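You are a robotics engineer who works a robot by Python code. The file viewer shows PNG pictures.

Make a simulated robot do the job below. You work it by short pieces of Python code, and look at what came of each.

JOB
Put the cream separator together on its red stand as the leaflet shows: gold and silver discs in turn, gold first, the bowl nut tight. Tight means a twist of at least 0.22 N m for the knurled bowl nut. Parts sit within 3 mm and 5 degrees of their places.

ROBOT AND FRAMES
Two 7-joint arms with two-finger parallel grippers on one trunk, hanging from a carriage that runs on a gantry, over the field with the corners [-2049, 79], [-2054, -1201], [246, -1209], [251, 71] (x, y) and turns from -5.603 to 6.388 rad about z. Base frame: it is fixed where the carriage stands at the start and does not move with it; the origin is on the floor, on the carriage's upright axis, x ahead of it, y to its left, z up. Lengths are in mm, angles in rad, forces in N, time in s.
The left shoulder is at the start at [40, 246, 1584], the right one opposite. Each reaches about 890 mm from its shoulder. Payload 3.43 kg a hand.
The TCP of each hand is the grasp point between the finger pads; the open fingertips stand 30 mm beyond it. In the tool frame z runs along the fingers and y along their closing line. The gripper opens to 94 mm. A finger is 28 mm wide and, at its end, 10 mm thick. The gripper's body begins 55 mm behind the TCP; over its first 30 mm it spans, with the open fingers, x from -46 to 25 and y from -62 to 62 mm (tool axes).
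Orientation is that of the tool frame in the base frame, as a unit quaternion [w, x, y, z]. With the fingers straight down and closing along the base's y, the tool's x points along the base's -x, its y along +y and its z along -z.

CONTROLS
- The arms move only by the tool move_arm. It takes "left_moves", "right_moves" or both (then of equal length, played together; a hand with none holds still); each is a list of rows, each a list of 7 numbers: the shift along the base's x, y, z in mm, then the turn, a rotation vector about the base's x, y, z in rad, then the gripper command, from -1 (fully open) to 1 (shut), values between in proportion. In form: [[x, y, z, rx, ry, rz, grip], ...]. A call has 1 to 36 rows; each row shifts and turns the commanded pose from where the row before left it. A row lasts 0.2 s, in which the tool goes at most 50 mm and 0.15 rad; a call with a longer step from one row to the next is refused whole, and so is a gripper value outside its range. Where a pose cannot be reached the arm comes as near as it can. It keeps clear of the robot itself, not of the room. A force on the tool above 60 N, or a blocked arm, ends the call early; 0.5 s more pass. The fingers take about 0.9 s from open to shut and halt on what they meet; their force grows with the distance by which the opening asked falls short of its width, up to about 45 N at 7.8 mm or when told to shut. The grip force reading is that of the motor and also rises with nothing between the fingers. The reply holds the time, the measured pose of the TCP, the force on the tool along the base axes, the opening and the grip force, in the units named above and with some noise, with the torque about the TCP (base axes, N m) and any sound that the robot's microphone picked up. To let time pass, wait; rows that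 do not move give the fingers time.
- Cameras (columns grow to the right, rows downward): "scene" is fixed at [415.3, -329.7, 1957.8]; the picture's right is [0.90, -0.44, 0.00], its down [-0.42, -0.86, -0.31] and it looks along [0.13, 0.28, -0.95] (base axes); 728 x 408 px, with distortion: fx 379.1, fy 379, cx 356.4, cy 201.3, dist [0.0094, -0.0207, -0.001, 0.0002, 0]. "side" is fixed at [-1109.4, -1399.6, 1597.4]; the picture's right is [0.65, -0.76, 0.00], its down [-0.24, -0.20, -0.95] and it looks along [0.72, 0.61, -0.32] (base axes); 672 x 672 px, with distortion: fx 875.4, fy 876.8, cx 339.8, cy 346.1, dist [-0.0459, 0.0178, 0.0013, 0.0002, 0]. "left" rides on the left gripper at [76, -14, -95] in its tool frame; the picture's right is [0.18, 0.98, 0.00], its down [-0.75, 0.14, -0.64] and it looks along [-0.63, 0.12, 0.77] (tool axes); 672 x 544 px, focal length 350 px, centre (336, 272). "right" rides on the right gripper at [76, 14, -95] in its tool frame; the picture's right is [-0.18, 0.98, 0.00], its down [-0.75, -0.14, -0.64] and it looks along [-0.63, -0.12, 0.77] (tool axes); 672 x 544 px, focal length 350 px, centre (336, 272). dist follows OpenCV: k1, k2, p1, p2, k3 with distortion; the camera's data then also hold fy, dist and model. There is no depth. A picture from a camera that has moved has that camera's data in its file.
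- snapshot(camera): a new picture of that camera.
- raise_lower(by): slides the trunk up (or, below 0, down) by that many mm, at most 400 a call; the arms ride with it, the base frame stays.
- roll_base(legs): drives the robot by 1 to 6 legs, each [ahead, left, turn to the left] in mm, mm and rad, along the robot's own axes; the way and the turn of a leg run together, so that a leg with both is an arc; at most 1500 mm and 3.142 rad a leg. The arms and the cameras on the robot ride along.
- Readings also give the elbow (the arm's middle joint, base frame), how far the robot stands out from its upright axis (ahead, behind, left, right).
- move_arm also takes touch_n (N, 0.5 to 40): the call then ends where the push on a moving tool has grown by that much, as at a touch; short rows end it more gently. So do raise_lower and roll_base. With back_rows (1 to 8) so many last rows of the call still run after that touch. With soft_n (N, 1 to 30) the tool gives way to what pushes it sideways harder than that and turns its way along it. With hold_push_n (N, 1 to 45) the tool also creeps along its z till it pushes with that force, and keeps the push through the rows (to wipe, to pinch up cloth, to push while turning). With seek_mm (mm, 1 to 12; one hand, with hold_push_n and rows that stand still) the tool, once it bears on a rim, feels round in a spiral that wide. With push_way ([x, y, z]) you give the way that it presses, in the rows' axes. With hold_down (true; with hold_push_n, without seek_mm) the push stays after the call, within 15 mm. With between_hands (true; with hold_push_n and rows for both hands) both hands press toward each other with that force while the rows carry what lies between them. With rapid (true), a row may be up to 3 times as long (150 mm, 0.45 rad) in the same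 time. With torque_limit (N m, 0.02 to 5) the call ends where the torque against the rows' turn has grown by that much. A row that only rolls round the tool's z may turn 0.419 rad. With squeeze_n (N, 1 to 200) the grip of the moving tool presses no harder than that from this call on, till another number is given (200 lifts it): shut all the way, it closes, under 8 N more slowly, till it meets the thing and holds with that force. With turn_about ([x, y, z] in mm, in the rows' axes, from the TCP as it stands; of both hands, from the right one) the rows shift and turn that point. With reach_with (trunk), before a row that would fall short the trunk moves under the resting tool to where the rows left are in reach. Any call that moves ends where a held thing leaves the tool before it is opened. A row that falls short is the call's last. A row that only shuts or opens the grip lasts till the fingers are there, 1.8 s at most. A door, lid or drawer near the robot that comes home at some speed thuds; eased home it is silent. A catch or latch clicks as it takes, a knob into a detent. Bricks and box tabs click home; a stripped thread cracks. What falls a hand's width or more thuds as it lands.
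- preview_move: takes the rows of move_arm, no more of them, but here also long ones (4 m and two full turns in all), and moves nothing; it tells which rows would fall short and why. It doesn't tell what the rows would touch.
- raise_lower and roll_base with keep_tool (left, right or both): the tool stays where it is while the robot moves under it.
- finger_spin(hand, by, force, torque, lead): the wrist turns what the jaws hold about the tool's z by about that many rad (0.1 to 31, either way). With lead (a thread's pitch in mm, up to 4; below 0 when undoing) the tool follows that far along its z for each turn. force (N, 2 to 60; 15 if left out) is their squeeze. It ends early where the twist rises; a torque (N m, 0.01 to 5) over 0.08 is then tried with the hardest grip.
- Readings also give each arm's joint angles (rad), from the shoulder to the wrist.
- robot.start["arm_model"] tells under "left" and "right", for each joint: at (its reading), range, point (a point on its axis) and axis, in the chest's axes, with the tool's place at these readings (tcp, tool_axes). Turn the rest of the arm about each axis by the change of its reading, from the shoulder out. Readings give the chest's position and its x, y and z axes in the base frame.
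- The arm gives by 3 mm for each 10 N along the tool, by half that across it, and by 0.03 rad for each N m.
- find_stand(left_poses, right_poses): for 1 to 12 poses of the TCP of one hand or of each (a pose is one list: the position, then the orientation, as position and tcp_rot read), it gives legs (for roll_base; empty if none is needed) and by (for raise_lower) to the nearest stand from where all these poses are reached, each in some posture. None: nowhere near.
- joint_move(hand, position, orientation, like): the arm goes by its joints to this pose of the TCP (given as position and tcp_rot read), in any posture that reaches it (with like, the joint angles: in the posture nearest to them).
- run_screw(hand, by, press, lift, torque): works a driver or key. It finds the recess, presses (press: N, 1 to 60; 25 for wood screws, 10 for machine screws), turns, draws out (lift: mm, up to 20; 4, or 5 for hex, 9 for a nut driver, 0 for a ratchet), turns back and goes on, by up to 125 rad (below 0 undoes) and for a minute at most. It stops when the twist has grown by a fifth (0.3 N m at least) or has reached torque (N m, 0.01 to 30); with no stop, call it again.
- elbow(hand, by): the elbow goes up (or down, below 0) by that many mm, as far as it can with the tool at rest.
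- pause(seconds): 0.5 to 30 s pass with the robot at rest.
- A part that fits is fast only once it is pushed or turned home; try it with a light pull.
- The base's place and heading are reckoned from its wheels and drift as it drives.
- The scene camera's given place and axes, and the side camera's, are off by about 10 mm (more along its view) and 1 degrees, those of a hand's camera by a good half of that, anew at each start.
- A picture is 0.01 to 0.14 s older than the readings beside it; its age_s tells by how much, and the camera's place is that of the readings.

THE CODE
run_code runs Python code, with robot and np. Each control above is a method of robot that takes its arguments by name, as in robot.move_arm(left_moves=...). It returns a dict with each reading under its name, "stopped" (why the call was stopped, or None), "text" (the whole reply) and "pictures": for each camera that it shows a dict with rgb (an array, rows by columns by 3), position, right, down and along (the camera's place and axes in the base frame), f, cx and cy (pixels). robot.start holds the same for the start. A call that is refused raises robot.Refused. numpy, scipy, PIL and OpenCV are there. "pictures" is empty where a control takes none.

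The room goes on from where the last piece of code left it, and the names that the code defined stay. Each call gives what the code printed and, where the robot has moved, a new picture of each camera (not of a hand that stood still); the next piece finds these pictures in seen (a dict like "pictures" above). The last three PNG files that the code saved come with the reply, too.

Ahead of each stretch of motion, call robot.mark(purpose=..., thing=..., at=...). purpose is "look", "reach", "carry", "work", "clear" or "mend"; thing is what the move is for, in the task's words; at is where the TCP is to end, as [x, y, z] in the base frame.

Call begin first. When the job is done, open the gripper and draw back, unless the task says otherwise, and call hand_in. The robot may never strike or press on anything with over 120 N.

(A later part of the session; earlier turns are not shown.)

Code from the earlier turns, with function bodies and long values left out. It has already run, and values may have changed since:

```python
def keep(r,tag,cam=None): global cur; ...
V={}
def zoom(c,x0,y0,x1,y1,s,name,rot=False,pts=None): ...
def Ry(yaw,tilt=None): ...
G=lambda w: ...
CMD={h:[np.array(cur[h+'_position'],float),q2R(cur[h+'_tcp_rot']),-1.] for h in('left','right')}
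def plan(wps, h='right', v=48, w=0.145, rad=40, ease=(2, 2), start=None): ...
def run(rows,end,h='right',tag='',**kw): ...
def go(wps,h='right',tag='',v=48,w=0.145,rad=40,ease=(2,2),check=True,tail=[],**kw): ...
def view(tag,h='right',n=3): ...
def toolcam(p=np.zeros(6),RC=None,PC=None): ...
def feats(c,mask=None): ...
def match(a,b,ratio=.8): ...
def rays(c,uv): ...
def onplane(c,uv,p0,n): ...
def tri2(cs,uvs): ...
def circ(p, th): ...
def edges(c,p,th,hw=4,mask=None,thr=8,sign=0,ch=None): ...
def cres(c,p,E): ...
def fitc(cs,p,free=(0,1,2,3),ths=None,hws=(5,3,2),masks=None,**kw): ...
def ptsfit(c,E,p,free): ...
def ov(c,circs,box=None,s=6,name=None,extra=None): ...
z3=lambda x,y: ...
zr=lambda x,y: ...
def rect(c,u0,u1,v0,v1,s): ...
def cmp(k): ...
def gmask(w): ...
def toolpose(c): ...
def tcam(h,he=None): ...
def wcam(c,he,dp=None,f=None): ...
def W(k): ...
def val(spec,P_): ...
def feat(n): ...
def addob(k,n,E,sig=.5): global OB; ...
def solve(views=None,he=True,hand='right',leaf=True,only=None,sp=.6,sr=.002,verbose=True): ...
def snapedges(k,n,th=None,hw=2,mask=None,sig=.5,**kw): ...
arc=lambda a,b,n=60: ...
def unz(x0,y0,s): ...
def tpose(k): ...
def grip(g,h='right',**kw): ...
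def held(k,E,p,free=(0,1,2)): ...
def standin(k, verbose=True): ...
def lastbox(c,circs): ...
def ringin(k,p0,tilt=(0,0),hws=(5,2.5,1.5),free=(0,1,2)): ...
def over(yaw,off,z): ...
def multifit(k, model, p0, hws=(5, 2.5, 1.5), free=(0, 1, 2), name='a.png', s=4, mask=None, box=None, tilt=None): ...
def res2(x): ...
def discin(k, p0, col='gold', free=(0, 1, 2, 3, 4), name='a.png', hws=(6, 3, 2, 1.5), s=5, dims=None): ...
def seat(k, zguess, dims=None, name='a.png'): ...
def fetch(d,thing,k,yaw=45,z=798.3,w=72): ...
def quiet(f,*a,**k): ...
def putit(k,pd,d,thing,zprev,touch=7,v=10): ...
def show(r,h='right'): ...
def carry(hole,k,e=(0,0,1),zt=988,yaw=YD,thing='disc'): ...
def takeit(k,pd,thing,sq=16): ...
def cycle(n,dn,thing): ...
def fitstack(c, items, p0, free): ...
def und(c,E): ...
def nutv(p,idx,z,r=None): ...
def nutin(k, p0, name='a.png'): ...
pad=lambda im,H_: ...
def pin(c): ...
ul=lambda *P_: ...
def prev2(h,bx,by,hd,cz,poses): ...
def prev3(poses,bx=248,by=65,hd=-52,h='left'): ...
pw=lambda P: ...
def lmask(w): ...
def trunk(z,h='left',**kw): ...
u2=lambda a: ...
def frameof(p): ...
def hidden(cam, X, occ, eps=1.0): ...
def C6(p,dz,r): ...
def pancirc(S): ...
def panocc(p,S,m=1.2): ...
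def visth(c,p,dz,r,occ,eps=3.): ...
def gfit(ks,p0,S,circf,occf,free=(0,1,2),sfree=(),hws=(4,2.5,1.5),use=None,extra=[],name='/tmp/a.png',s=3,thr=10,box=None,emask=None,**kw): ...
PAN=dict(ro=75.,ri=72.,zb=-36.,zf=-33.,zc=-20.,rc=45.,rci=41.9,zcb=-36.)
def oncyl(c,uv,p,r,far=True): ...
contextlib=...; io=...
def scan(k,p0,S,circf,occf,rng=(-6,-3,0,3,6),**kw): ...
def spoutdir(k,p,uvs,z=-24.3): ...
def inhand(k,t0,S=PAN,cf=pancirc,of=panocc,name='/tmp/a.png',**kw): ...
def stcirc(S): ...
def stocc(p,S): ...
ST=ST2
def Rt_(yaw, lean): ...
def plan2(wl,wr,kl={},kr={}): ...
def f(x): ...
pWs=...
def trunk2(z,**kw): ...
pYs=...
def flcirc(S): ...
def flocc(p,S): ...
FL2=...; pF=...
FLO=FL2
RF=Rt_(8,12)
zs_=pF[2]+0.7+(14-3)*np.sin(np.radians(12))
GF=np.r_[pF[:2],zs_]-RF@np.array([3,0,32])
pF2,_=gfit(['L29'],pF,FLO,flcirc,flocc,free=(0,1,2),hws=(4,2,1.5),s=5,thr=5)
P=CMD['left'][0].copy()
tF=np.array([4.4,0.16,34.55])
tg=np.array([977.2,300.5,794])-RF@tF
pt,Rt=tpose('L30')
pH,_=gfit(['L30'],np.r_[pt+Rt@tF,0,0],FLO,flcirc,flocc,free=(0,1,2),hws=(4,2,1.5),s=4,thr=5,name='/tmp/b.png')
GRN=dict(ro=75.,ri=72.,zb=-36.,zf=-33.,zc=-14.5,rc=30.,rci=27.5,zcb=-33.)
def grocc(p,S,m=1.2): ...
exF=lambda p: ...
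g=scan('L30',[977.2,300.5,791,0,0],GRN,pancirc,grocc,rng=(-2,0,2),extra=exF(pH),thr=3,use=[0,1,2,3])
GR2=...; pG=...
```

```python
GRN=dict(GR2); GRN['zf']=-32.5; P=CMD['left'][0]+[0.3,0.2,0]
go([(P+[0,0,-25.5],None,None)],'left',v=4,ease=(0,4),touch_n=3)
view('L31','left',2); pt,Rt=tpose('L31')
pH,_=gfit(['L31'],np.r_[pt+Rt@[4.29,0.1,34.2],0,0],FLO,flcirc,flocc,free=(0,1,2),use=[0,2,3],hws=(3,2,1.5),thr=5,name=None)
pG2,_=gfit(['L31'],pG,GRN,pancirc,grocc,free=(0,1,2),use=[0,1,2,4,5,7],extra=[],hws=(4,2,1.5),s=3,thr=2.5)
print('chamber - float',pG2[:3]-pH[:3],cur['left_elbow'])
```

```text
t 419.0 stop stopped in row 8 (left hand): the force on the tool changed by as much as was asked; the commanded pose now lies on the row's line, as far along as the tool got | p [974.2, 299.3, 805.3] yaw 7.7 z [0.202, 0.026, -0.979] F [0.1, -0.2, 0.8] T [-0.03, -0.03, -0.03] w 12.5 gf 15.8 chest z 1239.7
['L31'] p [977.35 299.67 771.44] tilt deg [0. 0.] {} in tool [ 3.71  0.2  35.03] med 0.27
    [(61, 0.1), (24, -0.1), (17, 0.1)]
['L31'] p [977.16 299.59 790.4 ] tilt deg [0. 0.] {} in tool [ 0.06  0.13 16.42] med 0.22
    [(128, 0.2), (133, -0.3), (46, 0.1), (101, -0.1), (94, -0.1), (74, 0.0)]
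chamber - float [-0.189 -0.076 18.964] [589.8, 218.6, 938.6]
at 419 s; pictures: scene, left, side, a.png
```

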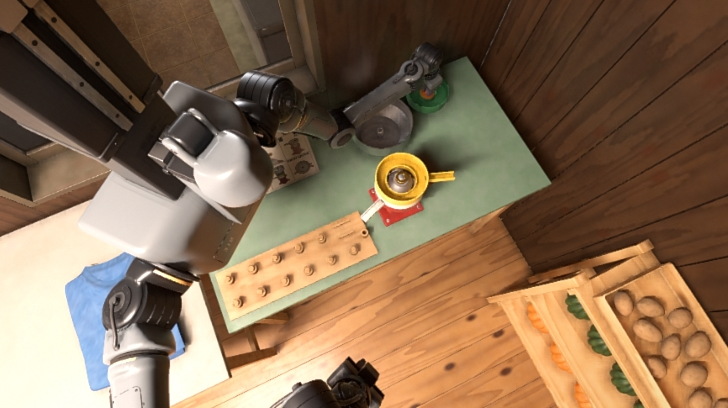

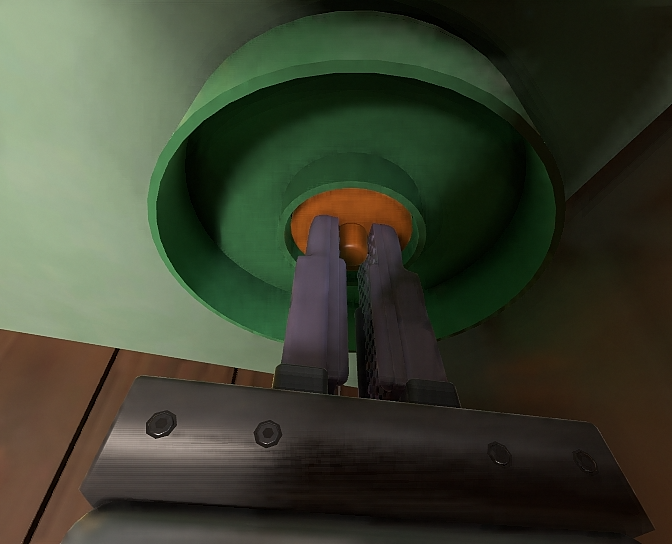

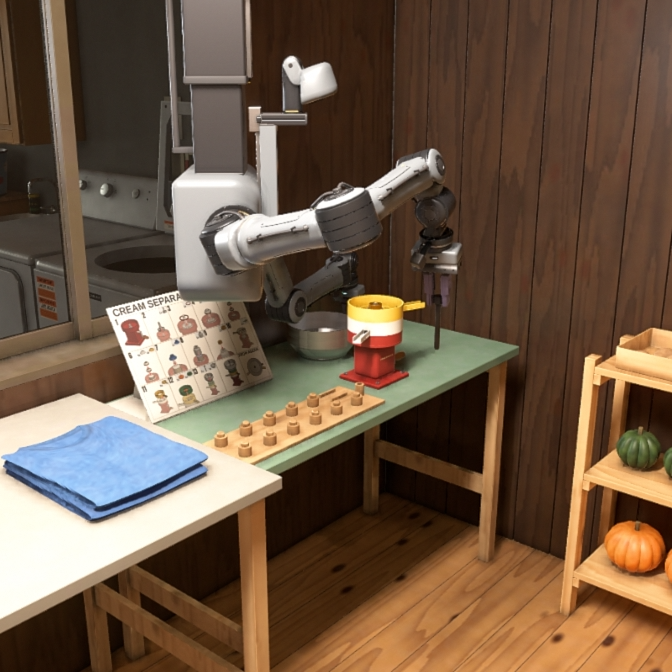

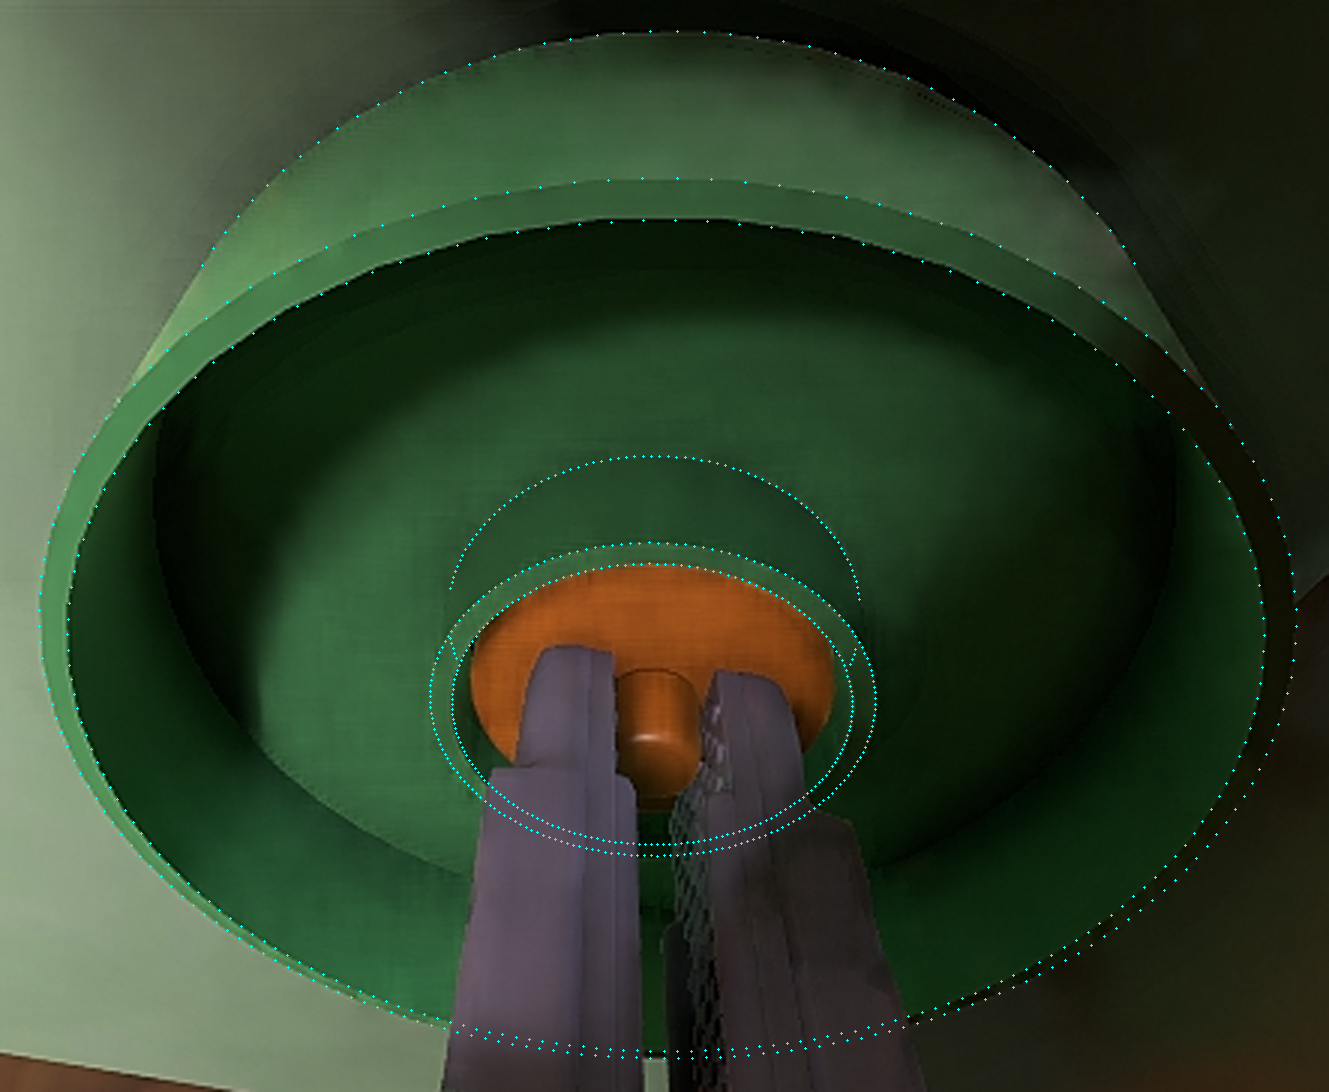

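```python
robot.mark(purpose='clear',thing='orange float',at=[977,300,822])
grip(G(19),'left')
P=CMD['left'][0].copy(); RG=Ry(0)
robot.mark(purpose='reach',thing='green float chamber',at=[977.3,299.7,792])
go([(P+[0,0,14],None,None),((977.4,299.8,823),RG,G(76))],'left',v=6,w=.06,ease=(1,1),rad=3,tail=[G(76)])
r=keep(robot.raise_lower(by=float(1368-cur['chest position'][2]),keep_tool='both'),'t'); show(r,'left'); print(r['right_position'],r['right_gripper_width'],r['left_elbow'])
view('L32','left',3)
pG,_=gfit(['L32'],pG2,GRN,pancirc,grocc,free=(0,1,2),use=[0,1,2,4,5,7],hws=(4,2,1.5),s=2,thr=2.5); cmp('L32')
pF3,_=gfit(['L32'],pG+[0,0,-19.3,0,0],FLO,flcirc,flocc,free=(0,1,2),use=[0,2,3],extra=grocc(pG,GRN),hws=(3,2,1.5),thr=5,name='/tmp/b.png',s=6); print(pF3[:3]-pG[:3])
```

```text
t 420.0 stop None | p [974.2, 299.3, 805.3] yaw 7.7 z [0.202, 0.026, -0.979] F [0.9, 0.0, 0.3] T [-0.03, 0.0, -0.01] w 18.8 gf 0.0 chest z 1239.8
t 422.8 stop None | p [978.4, 299.2, 823.3] yaw -0.0 z [0.006, 0.002, -1.0] F [0.2, 0.2, 0.0] T [0.01, 0.01, 0.03] w 76.2 gf 0.1 chest z 1240.0
t 425.3 stop None | p [977.4, 299.7, 822.1] yaw 0.1 z [0.002, 0.008, -1.0] F [0.7, -0.6, -0.5] T [-0.01, -0.02, 0.01] w 76.2 gf 0.1 chest z 1367.9
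[378.8, -418.2, 1129.0] 22.2 [645.9, 208.8, 1106.3]
['L32'] p [976.29 299.57 790.96] tilt deg [0. 0.] {} in tool [ 0.69 -0.03 32.04] med 0.32
    [(129, 0.4), (132, -0.1), (33, 0.5), (178, -0.4), (180, -0.3), (74, -0.0)]
L32 cam-pose [976.915 299.368 823.008] cmd-cam [ 0.485  0.432 -0.008] read-cam [ 0.485  0.332 -0.908] rot cmd-cam [-7.174  1.816 -1.884] rot read-cam [ 0.826 -0.183  0.116]
['L32'] p [976.71 299.38 770.74] tilt deg [0. 0.] {} in tool [ 0.3  -0.36 52.27] med 0.27
    [(118, 0.0), (102, 0.1), (180, -0.3)]
[  0.429  -0.187 -20.226]
at 425 s; pictures: scene, left, side, a.png, b.png
```

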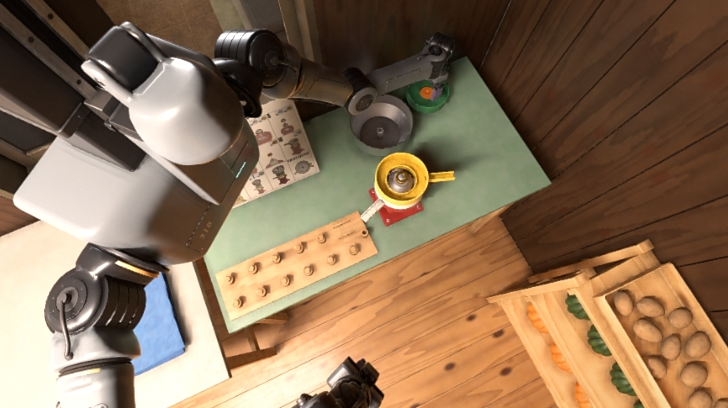

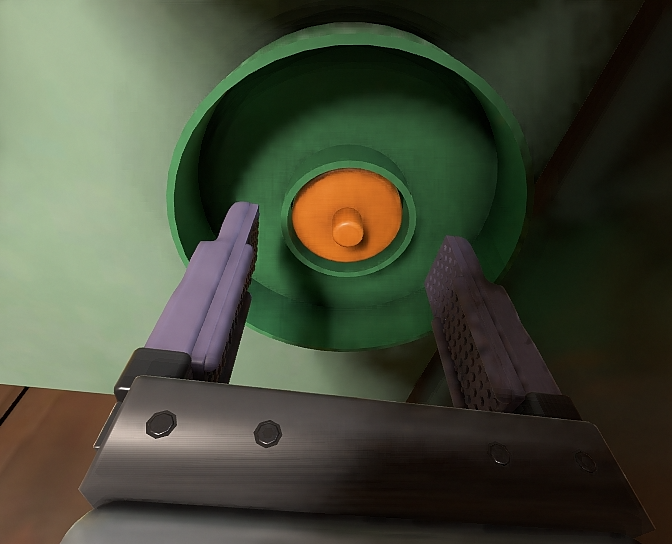

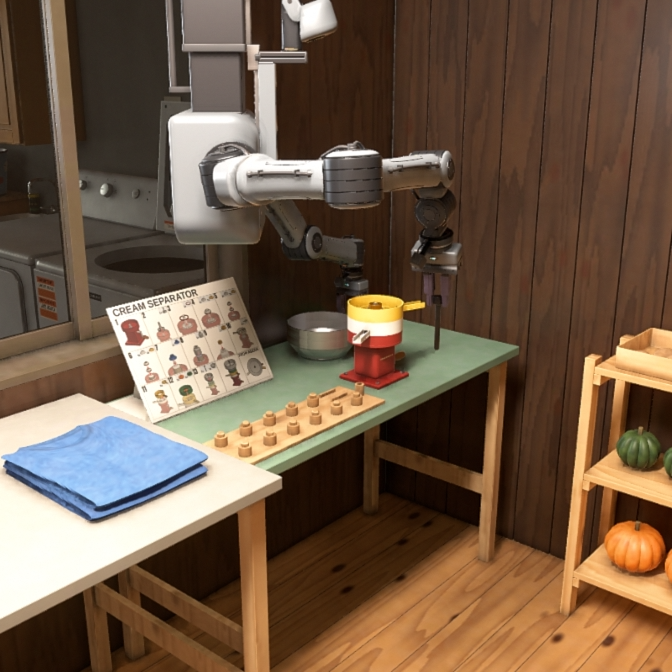

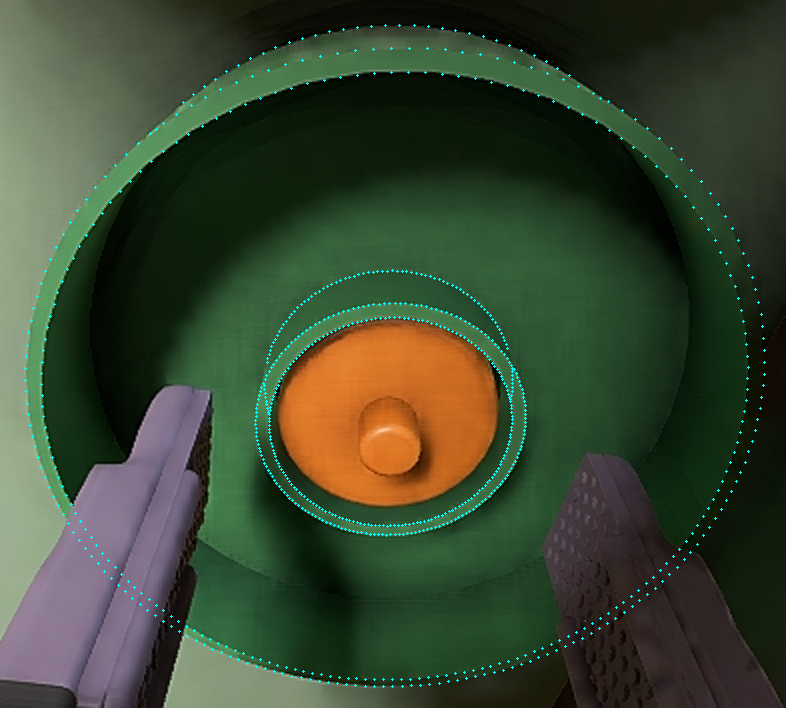

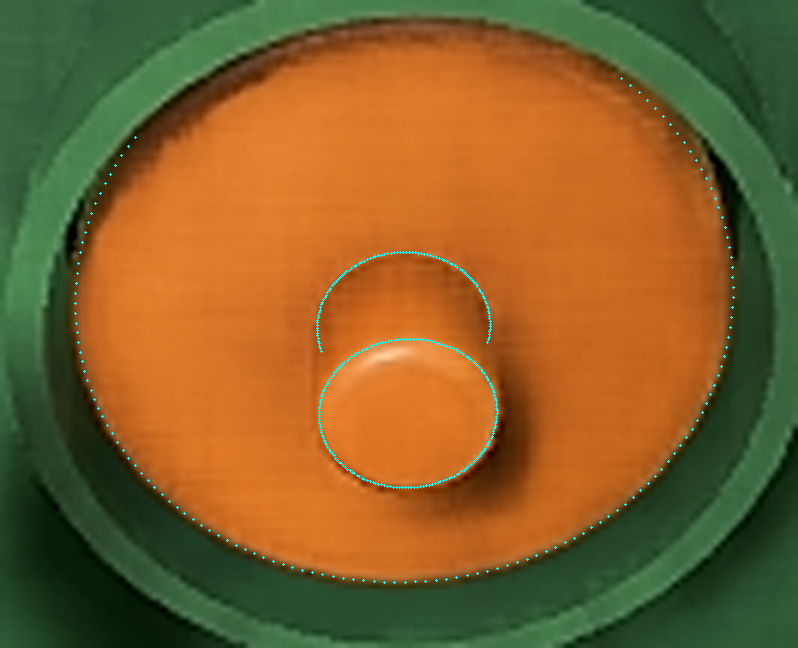

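```python
P=CMD['left'][0]+[-0.4,0,0]
go([(P+[0,0,-30.5],Ry(0,[-0.004,0,0]),None)],'left',v=8,ease=(1,3),touch_n=4)
grip(G(55),'left')
robot.mark(purpose='carry',thing='green float chamber',at=[690,-16,1003])
go([(CMD['left'][0]+[0,0,8],None,None)],'left',v=4,ease=(1,0))
gk=dict(S=GRN,cf=pancirc,of=grocc,use=[0,1,2,4,5,7],thr=2.5)
pH,t1=inhand('L33',[0.3,0,1.7],**gk)
```

```text
t 427.2 stop None | p [977.5, 299.9, 792.5] yaw 0.1 z [0.002, 0.008, -1.0] F [-0.3, 0.4, 0.7] T [-0.01, 0.0, 0.0] w 76.2 gf 0.1 chest z 1367.8
t 428.4 stop None | p [977.1, 299.5, 792.2] yaw 0.2 z [0.0, -0.002, -1.0] F [1.1, 0.3, -0.4] T [-0.06, -0.11, -0.02] w 60.5 gf 30.8 chest z 1367.8
t 429.4 stop None | p [977.7, 300.2, 800.8] yaw 0.2 z [0.0, -0.004, -1.0] F [1.2, 0.6, -1.6] T [-0.01, -0.04, -0.02] w 61.2 gf 27.2 chest z 1367.8
['L33'] p [976.57 300.16 798.75] tilt deg [-0.15 -0.48] {} in tool [0.68 0.07 2.04] med 0.25
    [(101, 0.7), (104, -0.1), (29, -0.2), (120, -0.2), (132, -0.2), (60, -0.3)]
at 429 s; pictures: scene, left, side, a.png
```

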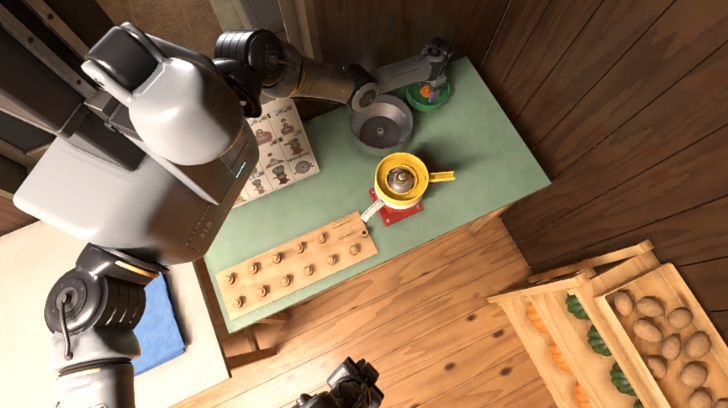

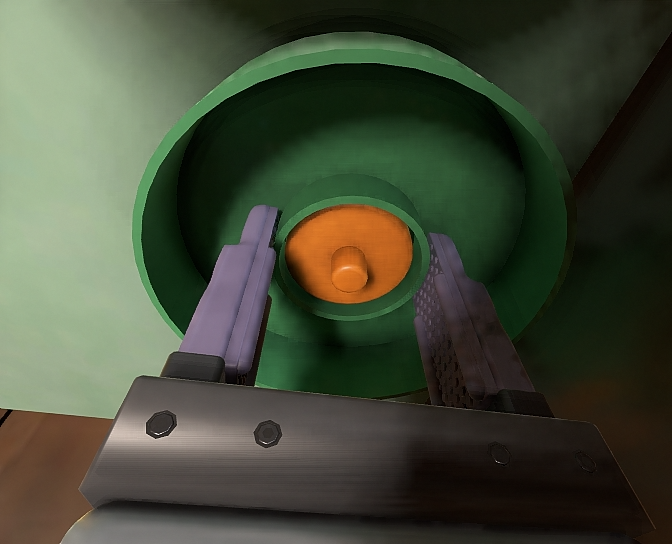

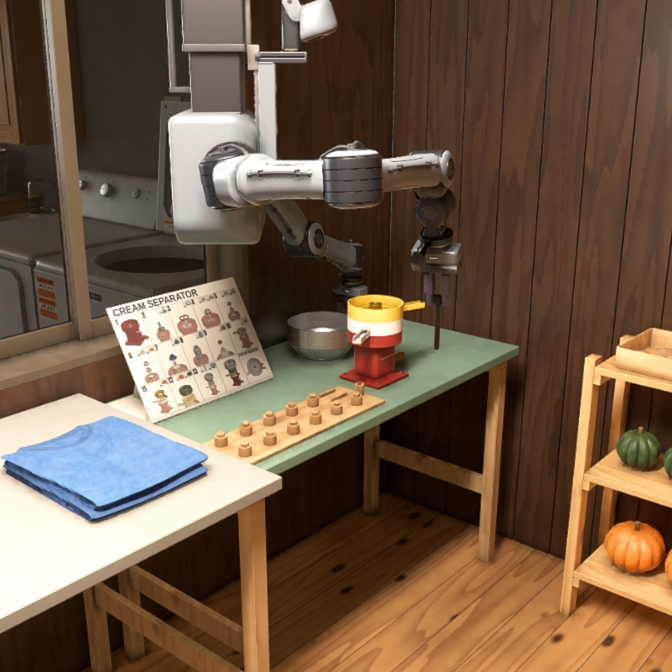

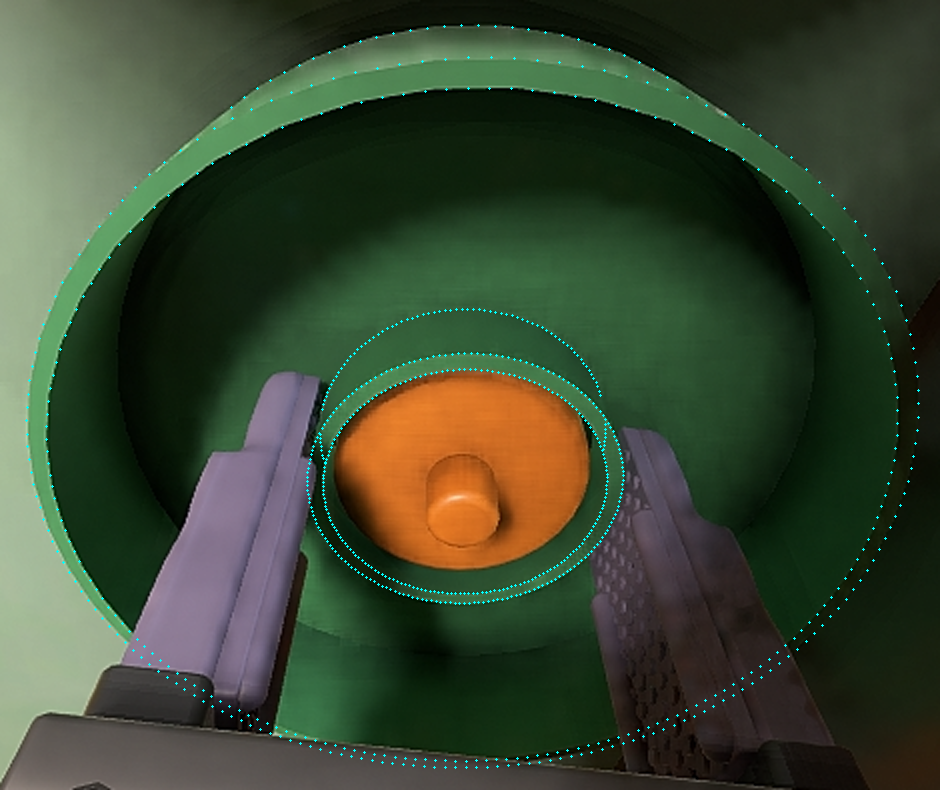

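```python
_,GRN=gfit(['L33'],pH,GRN,pancirc,grocc,free=(0,1,2,3,4),sfree=('ri','zb','zc','rc','rci','zf'),use=[0,1,2,3,4,5,7],hws=(2,1.5),thr=2,name=None); gk['S']=GRN
trunk2(1575,touch_n=20)
if not cur['stopped']:
    RG=Ry(-35); tg=np.array([690.3,-16.3,0])-RG@[t1[0],t1[1],0]*[1,1,0]
    go([((900,215,1032),None,None),(tg+[0,0,1030],RG,None),(tg+[0,0,1017],RG,None)],'left',v=25,w=.11,rad=[60,12],ease=(4,3))
pH,t2=inhand('L34',t1,**gk); print(cur['left_elbow'],cur['left_joint angles'])
zoom(V['L34'],200,0,500,100,4,'/tmp/b.png')
view('P7','right',3); zoom(V['P7'],470,200,650,340,7,'/tmp/c.png')
```

```text
['L33'] p [976.75 300.17 798.39] tilt deg [-0.11 -0.12] {'ri': 72.18, 'zb': -36.16, 'zc': -14.0, 'rc': 31.0, 'rci': 27.97, 'zf': -32.02} in tool [0.5  0.08 2.4 ] med 0.11
    [(105, 0.0), (107, 0.0), (31, -0.0), (92, -0.0), (118, 0.0), (137, -0.0), (59, 0.0)]
t 442.9 stop None | p [977.2, 300.3, 1007.8] yaw 0.2 z [0.0, -0.004, -1.0] F [-0.1, 0.1, 0.2] T [-0.01, 0.0, -0.01] w 61.2 gf 27.7 chest z 1574.7
   right [377.8, -417.8, 1129.1] 22.2 35.1 elbows [654.7, 210.8, 1322.9] [59.4, -471.6, 1515.4]
t 447.8 stop None | p [692.1, -17.2, 1017.3] yaw -34.8 z [0.006, 0.0, -1.0] F [0.6, 0.4, -1.8] T [0.02, -0.01, 0.03] w 61.2 gf 27.2 chest z 1574.7
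['L34'] p [ 690.84  -16.15 1015.25] tilt deg [ 0.07 -0.64] {} in tool [0.46 0.08 2.47] med 0.12
    [(103, -0.0), (104, -0.0), (30, 0.0), (119, 0.0), (136, -0.0), (59, 0.1)]
[423.7, 203.1, 1233.4] [-0.134, 0.009, 0.01, 1.717, 0.696, -1.58, -0.464]
at 448 s; pictures: scene, left, side, a.png, b.png, c.png
```

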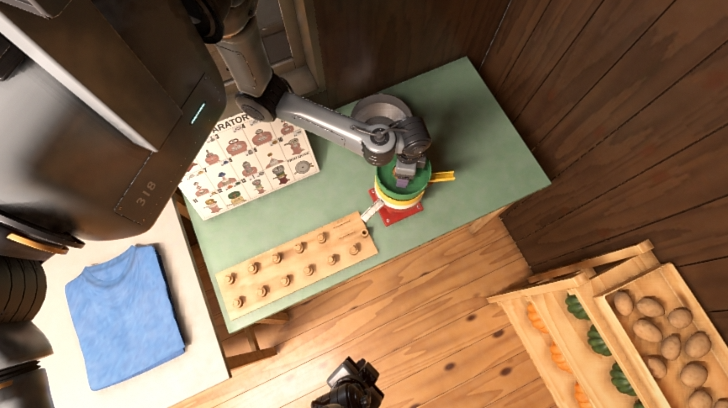

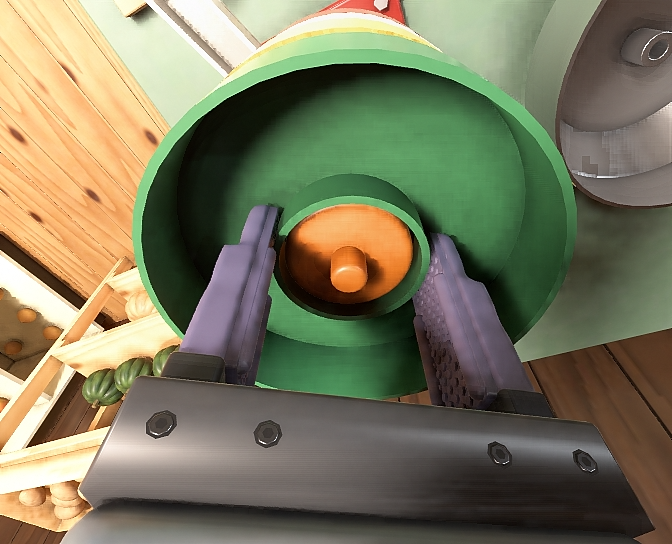

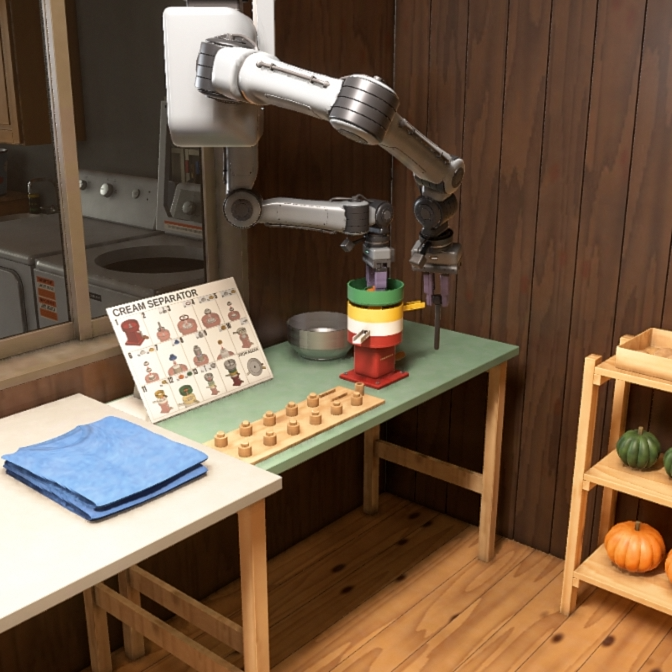

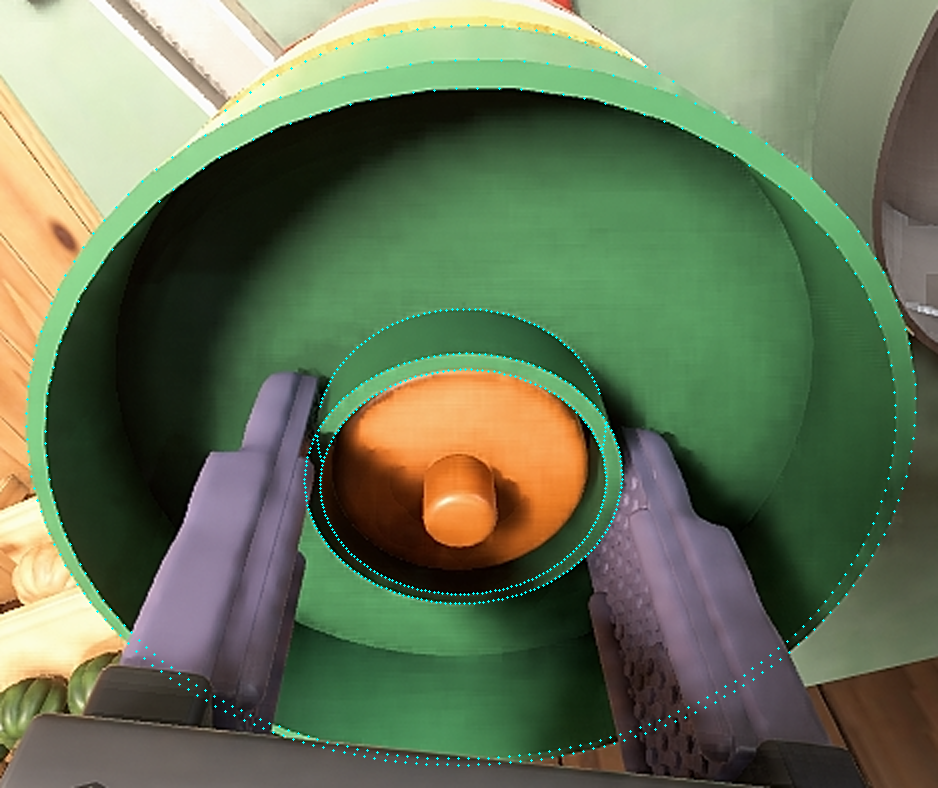

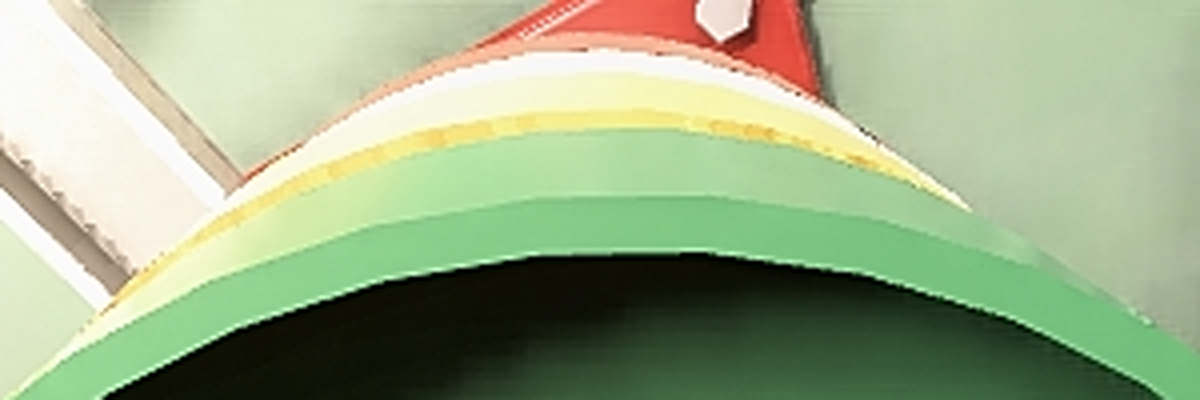

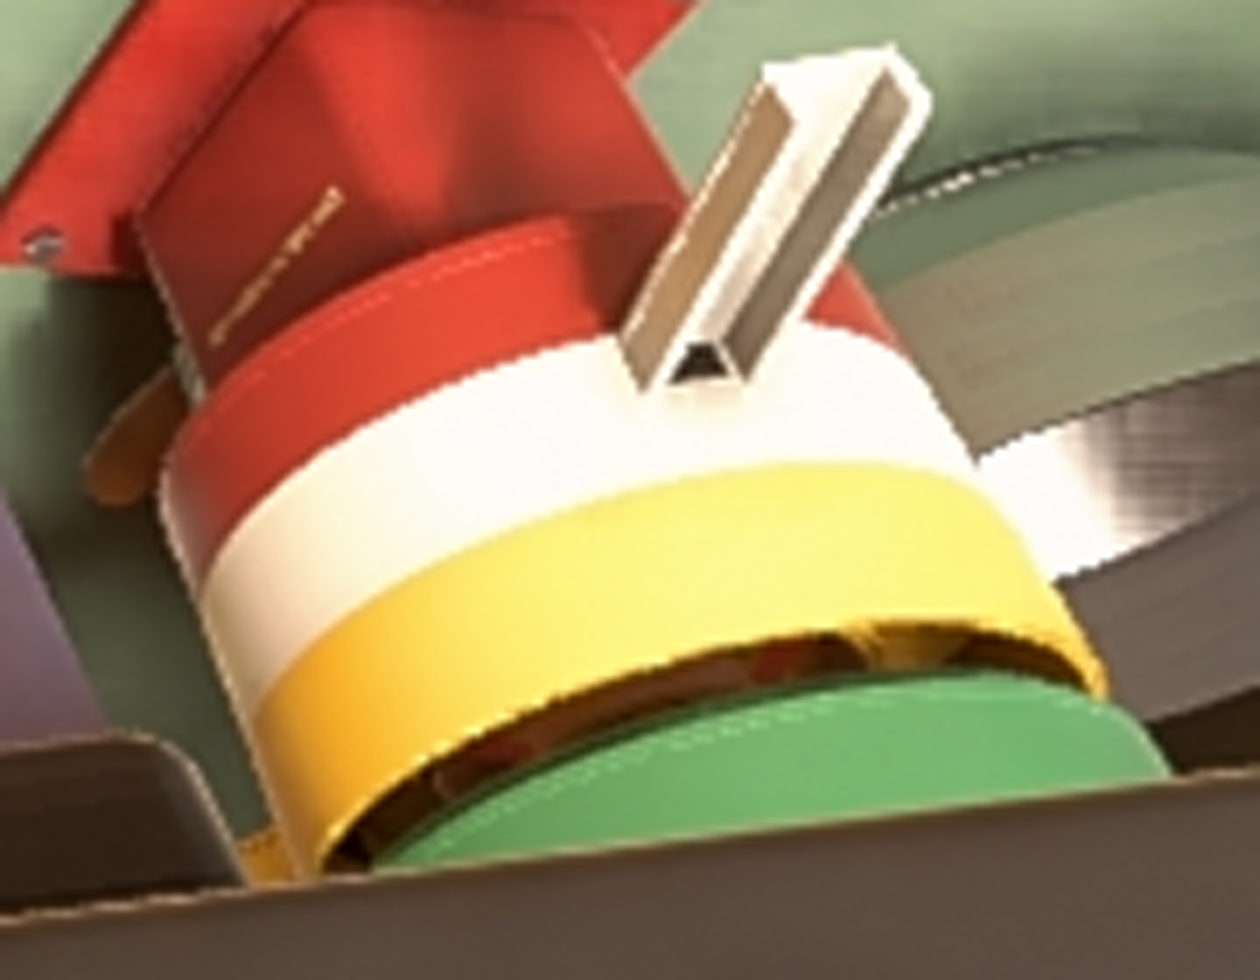

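```python
def stk(S): return [(0,75),(-36,75),(-72,75)]
def stkocc(p,S): return [(p,'cyl',74.5,-110,0)]
ex=grocc(pH,GRN,.5)
for use in([0],[1],[2],[0,1,2]):
    g=scan('L34',[690.3,-16.5,965.2,0,0],{},stk,stkocc,rng=(-1,0,1),use=use,extra=ex,thr=4)
    pB,_=gfit(['L34'],g,{},stk,stkocc,free=(0,1),use=use,extra=ex,hws=(1.5,1.2),s=4,box=[200,0,500,100],thr=4)
    print('   below - skirt',pB[:3]-C6(pH,-42,70)[:3])
cmp('L34')
```

```text
['L34'] p [690.88 -17.1  965.2 ] tilt deg [0. 0.] {} in tool [ 0.16 -0.92 52.51] med 0.22
    [(31, 0.0)]
   below - skirt [-0.429 -1.007 -8.051]
['L34'] p [690.95 -17.1  965.2 ] tilt deg [0. 0.] {} in tool [ 0.1  -0.87 52.51] med 0.20
    [(26, 0.0)]
   below - skirt [-0.354 -1.006 -8.051]
['L34'] p [691.96 -15.86 965.2 ] tilt deg [0. 0.] {} in tool [-0.02  0.72 52.52] med 0.18
    [(34, -0.0)]
   below - skirt [ 0.651  0.241 -8.051]
['L34'] p [690.93 -17.08 965.2 ] tilt deg [0. 0.] {} in tool [ 0.13 -0.87 52.51] med 0.29
    [(30, -0.1), (26, 0.1), (23, 0.4)]
   below - skirt [-0.378 -0.983 -8.051]
L34 cam-pose [ 691.154  -16.48  1017.716] cmd-cam [-0.341 -0.269 -0.716] read-cam [ 0.946 -0.72  -0.416] rot cmd-cam [-0.709  7.22  -4.112] rot read-cam [-0.606  0.893 -0.689]
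at 448 s; pictures: a.png
```

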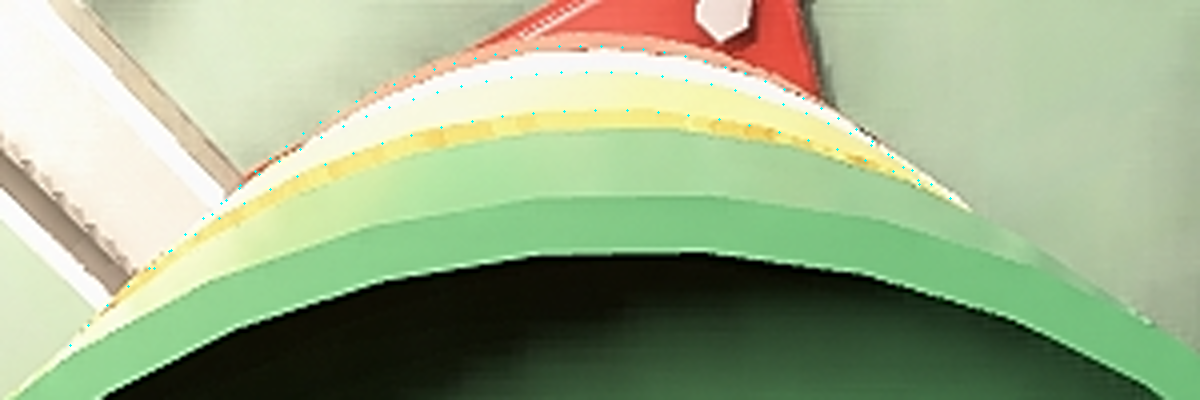

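```python
def arcfit(k,p0,dz,ex,r=75,rng=(-1.5,0,1.5),thr=4,name=None,**kw):
    cf=lambda S:[(dz,r)]; oc=lambda p,S:[(p,'cyl',r-.5,dz,dz+30)]
    g=scan(k,p0,{},cf,oc,rng=rng,extra=ex,thr=thr,**kw)
    b=io.StringIO()
    with contextlib.redirect_stdout(b): p,_=gfit([k],g,{},cf,oc,free=(0,1),extra=ex,hws=(1.5,1.2),name=name,thr=thr,**kw)
    return p[:2].round(2),b.getvalue().split('med')[1].replace('\n','')
for k,pp,top in[('L27',pYs,965.4),('L20',pWs,928.75)]:
    p0=np.r_[pp[:2],top,0,0]; ex=panocc(pp,PAN,.5)
    print(k,'top part',pp[:3].round(2))
    for dz in([-36,-72,-104.7] if k=='L27' else[-36,-68.7]): print('   arc',dz,*arcfit(k,p0,dz,ex))
    zz=892.6
    q,_=gfit([k],np.r_[pp[:2],zz,0,0],ST,stcirc,stocc,free=(0,1,2),use=[4,5],extra=panocc(pp,PAN,1.),hws=(4,2,1.2),name=None,thr=5)
for dz in[0,-36,-72,-104.7]: print('L34 arc',dz,*arcfit('L34',[691,-16.5,965.2,0,0],dz,grocc(pH,GRN,.5)))
zoom(V['L27'],220,0,480,90,5,'/tmp/a.png'); zoom(V['L20'],220,0,480,90,5,'/tmp/b.png')
```

```text
L27 top part [689.42 -17.59 965.41]
   arc -36 [690.42 -16.7 ]  0.14    [(25, -0.0)]
   arc -72 [690.37 -16.89]  0.11    [(32, 0.0)]
   arc -104.7 [690.65 -16.53]  0.26    [(48, 0.1)]
['L27'] p [690.22 -16.13 893.42] tilt deg [0. 0.] {} in tool [  1.    -0.31 128.19] med 0.22
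    [(74, -0.5), (180, 0.1)]
L20 top part [689.39 -16.01 928.75]
   arc -36 [695.89 -21.4 ]  0.00    [(2, 0.0)]
numpy/_core/fromnumeric.py:3860: RuntimeWarning: Mean of empty slice.
  return _methods._mean(a, axis=axis, dtype=dtype,
numpy/_core/_methods.py:144: RuntimeWarning: invalid value encountered in scalar divide
  ret = ret.dtype.type(ret / rcount)
   arc -68.7 [689.38 -16.  ]  0.13    [(31, 0.0)]
['L20'] p [689.15 -17.68 889.54] tilt deg [0. 0.] {} in tool [  0.07   2.08 117.05] med 0.33
    [(92, 0.2), (134, -0.3)]
L34 arc 0 [695.88 -12.32]  0.05    [(6, 0.0)]
L34 arc -36 [692.86 -19.43]  0.27    [(13, 0.0)]
L34 arc -72 [691.96 -15.86]  0.18    [(34, -0.0)]
L34 arc -104.7 [691.99 -15.8 ]  0.19    [(35, -0.0)]
at 448 s; pictures: a.png, b.png
```

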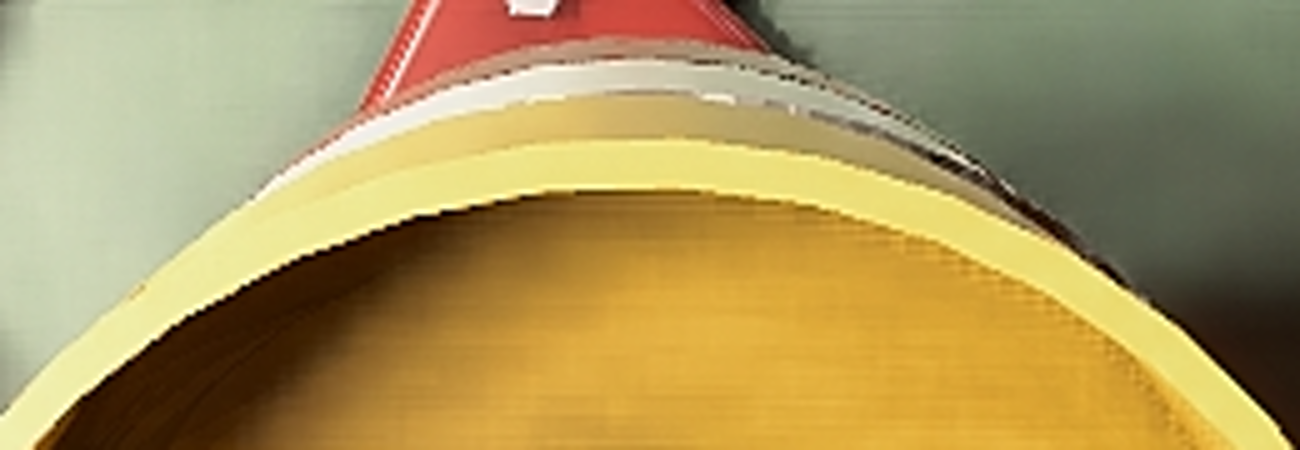

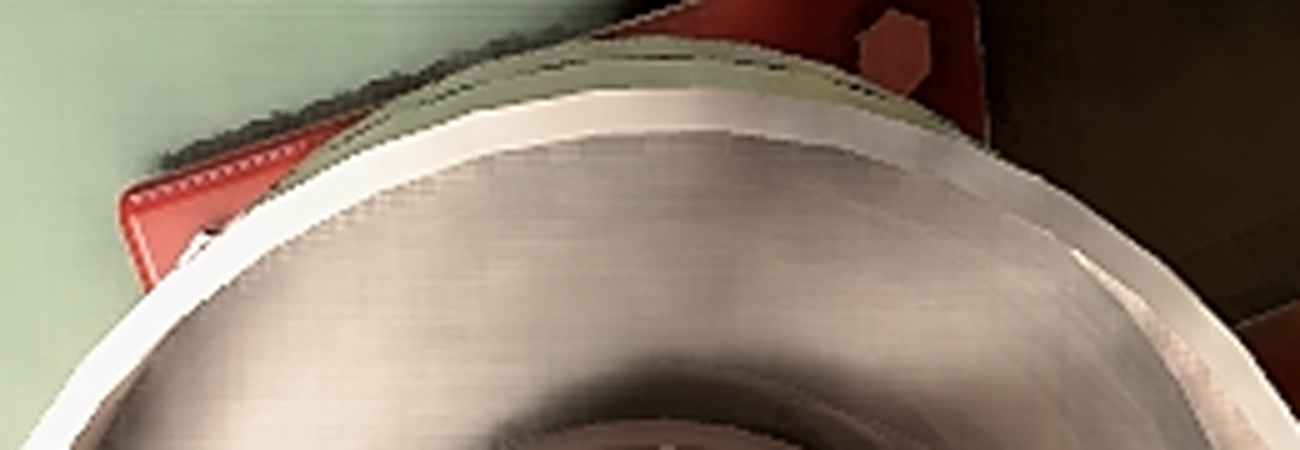

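```python
P=CMD['left'][0]+[0.1,-0.5,0]; RG2=Ry(-35,[0,0.006,0])
go([(P+[0,0,-4],RG2,None),(P+[0,0,-17.5],None,None)],'left',v=2.5,ease=(0,1),rad=1,touch_n=5)
pH,t2=inhand('L35',t1,name=None,**gk); ex=grocc(pH,GRN,.3)
for dz in[-72,-104.7]: print('arc',dz,*arcfit('L35',np.r_[pH[:2],pH[2]-36,0,0],dz,ex))
zoom(V['L35'],200,0,500,100,4,'/tmp/b.png')
view('P8','right',3); zoom(V['P8'],470,200,650,340,7,'/tmp/c.png')
```

```text
t 449.9 stop stopped in row 8 (left hand): the force on the tool changed by as much as was asked; the commanded pose now lies on the row's line, as far along as the tool got | p [691.7, -17.2, 1002.8] yaw -35.3 z [-0.004, -0.001, -1.0] F [-0.3, -0.5, 0.0] T [-0.12, 0.03, 0.01] w 61.2 gf 27.1 chest z 1574.9
['L35'] p [ 690.67  -16.72 1000.34] tilt deg [-0.01  0.03] {} in tool [0.48 0.1  2.38] med 0.12
    [(105, 0.0), (104, -0.0), (30, 0.1), (118, 0.0), (132, 0.0), (60, 0.1)]
arc -72 [690.6  -15.84]  0.20    [(33, -0.0)]
arc -104.7 [690.66 -15.66]  0.14    [(31, 0.0)]
at 450 s; pictures: scene, left, side, b.png, c.png
```

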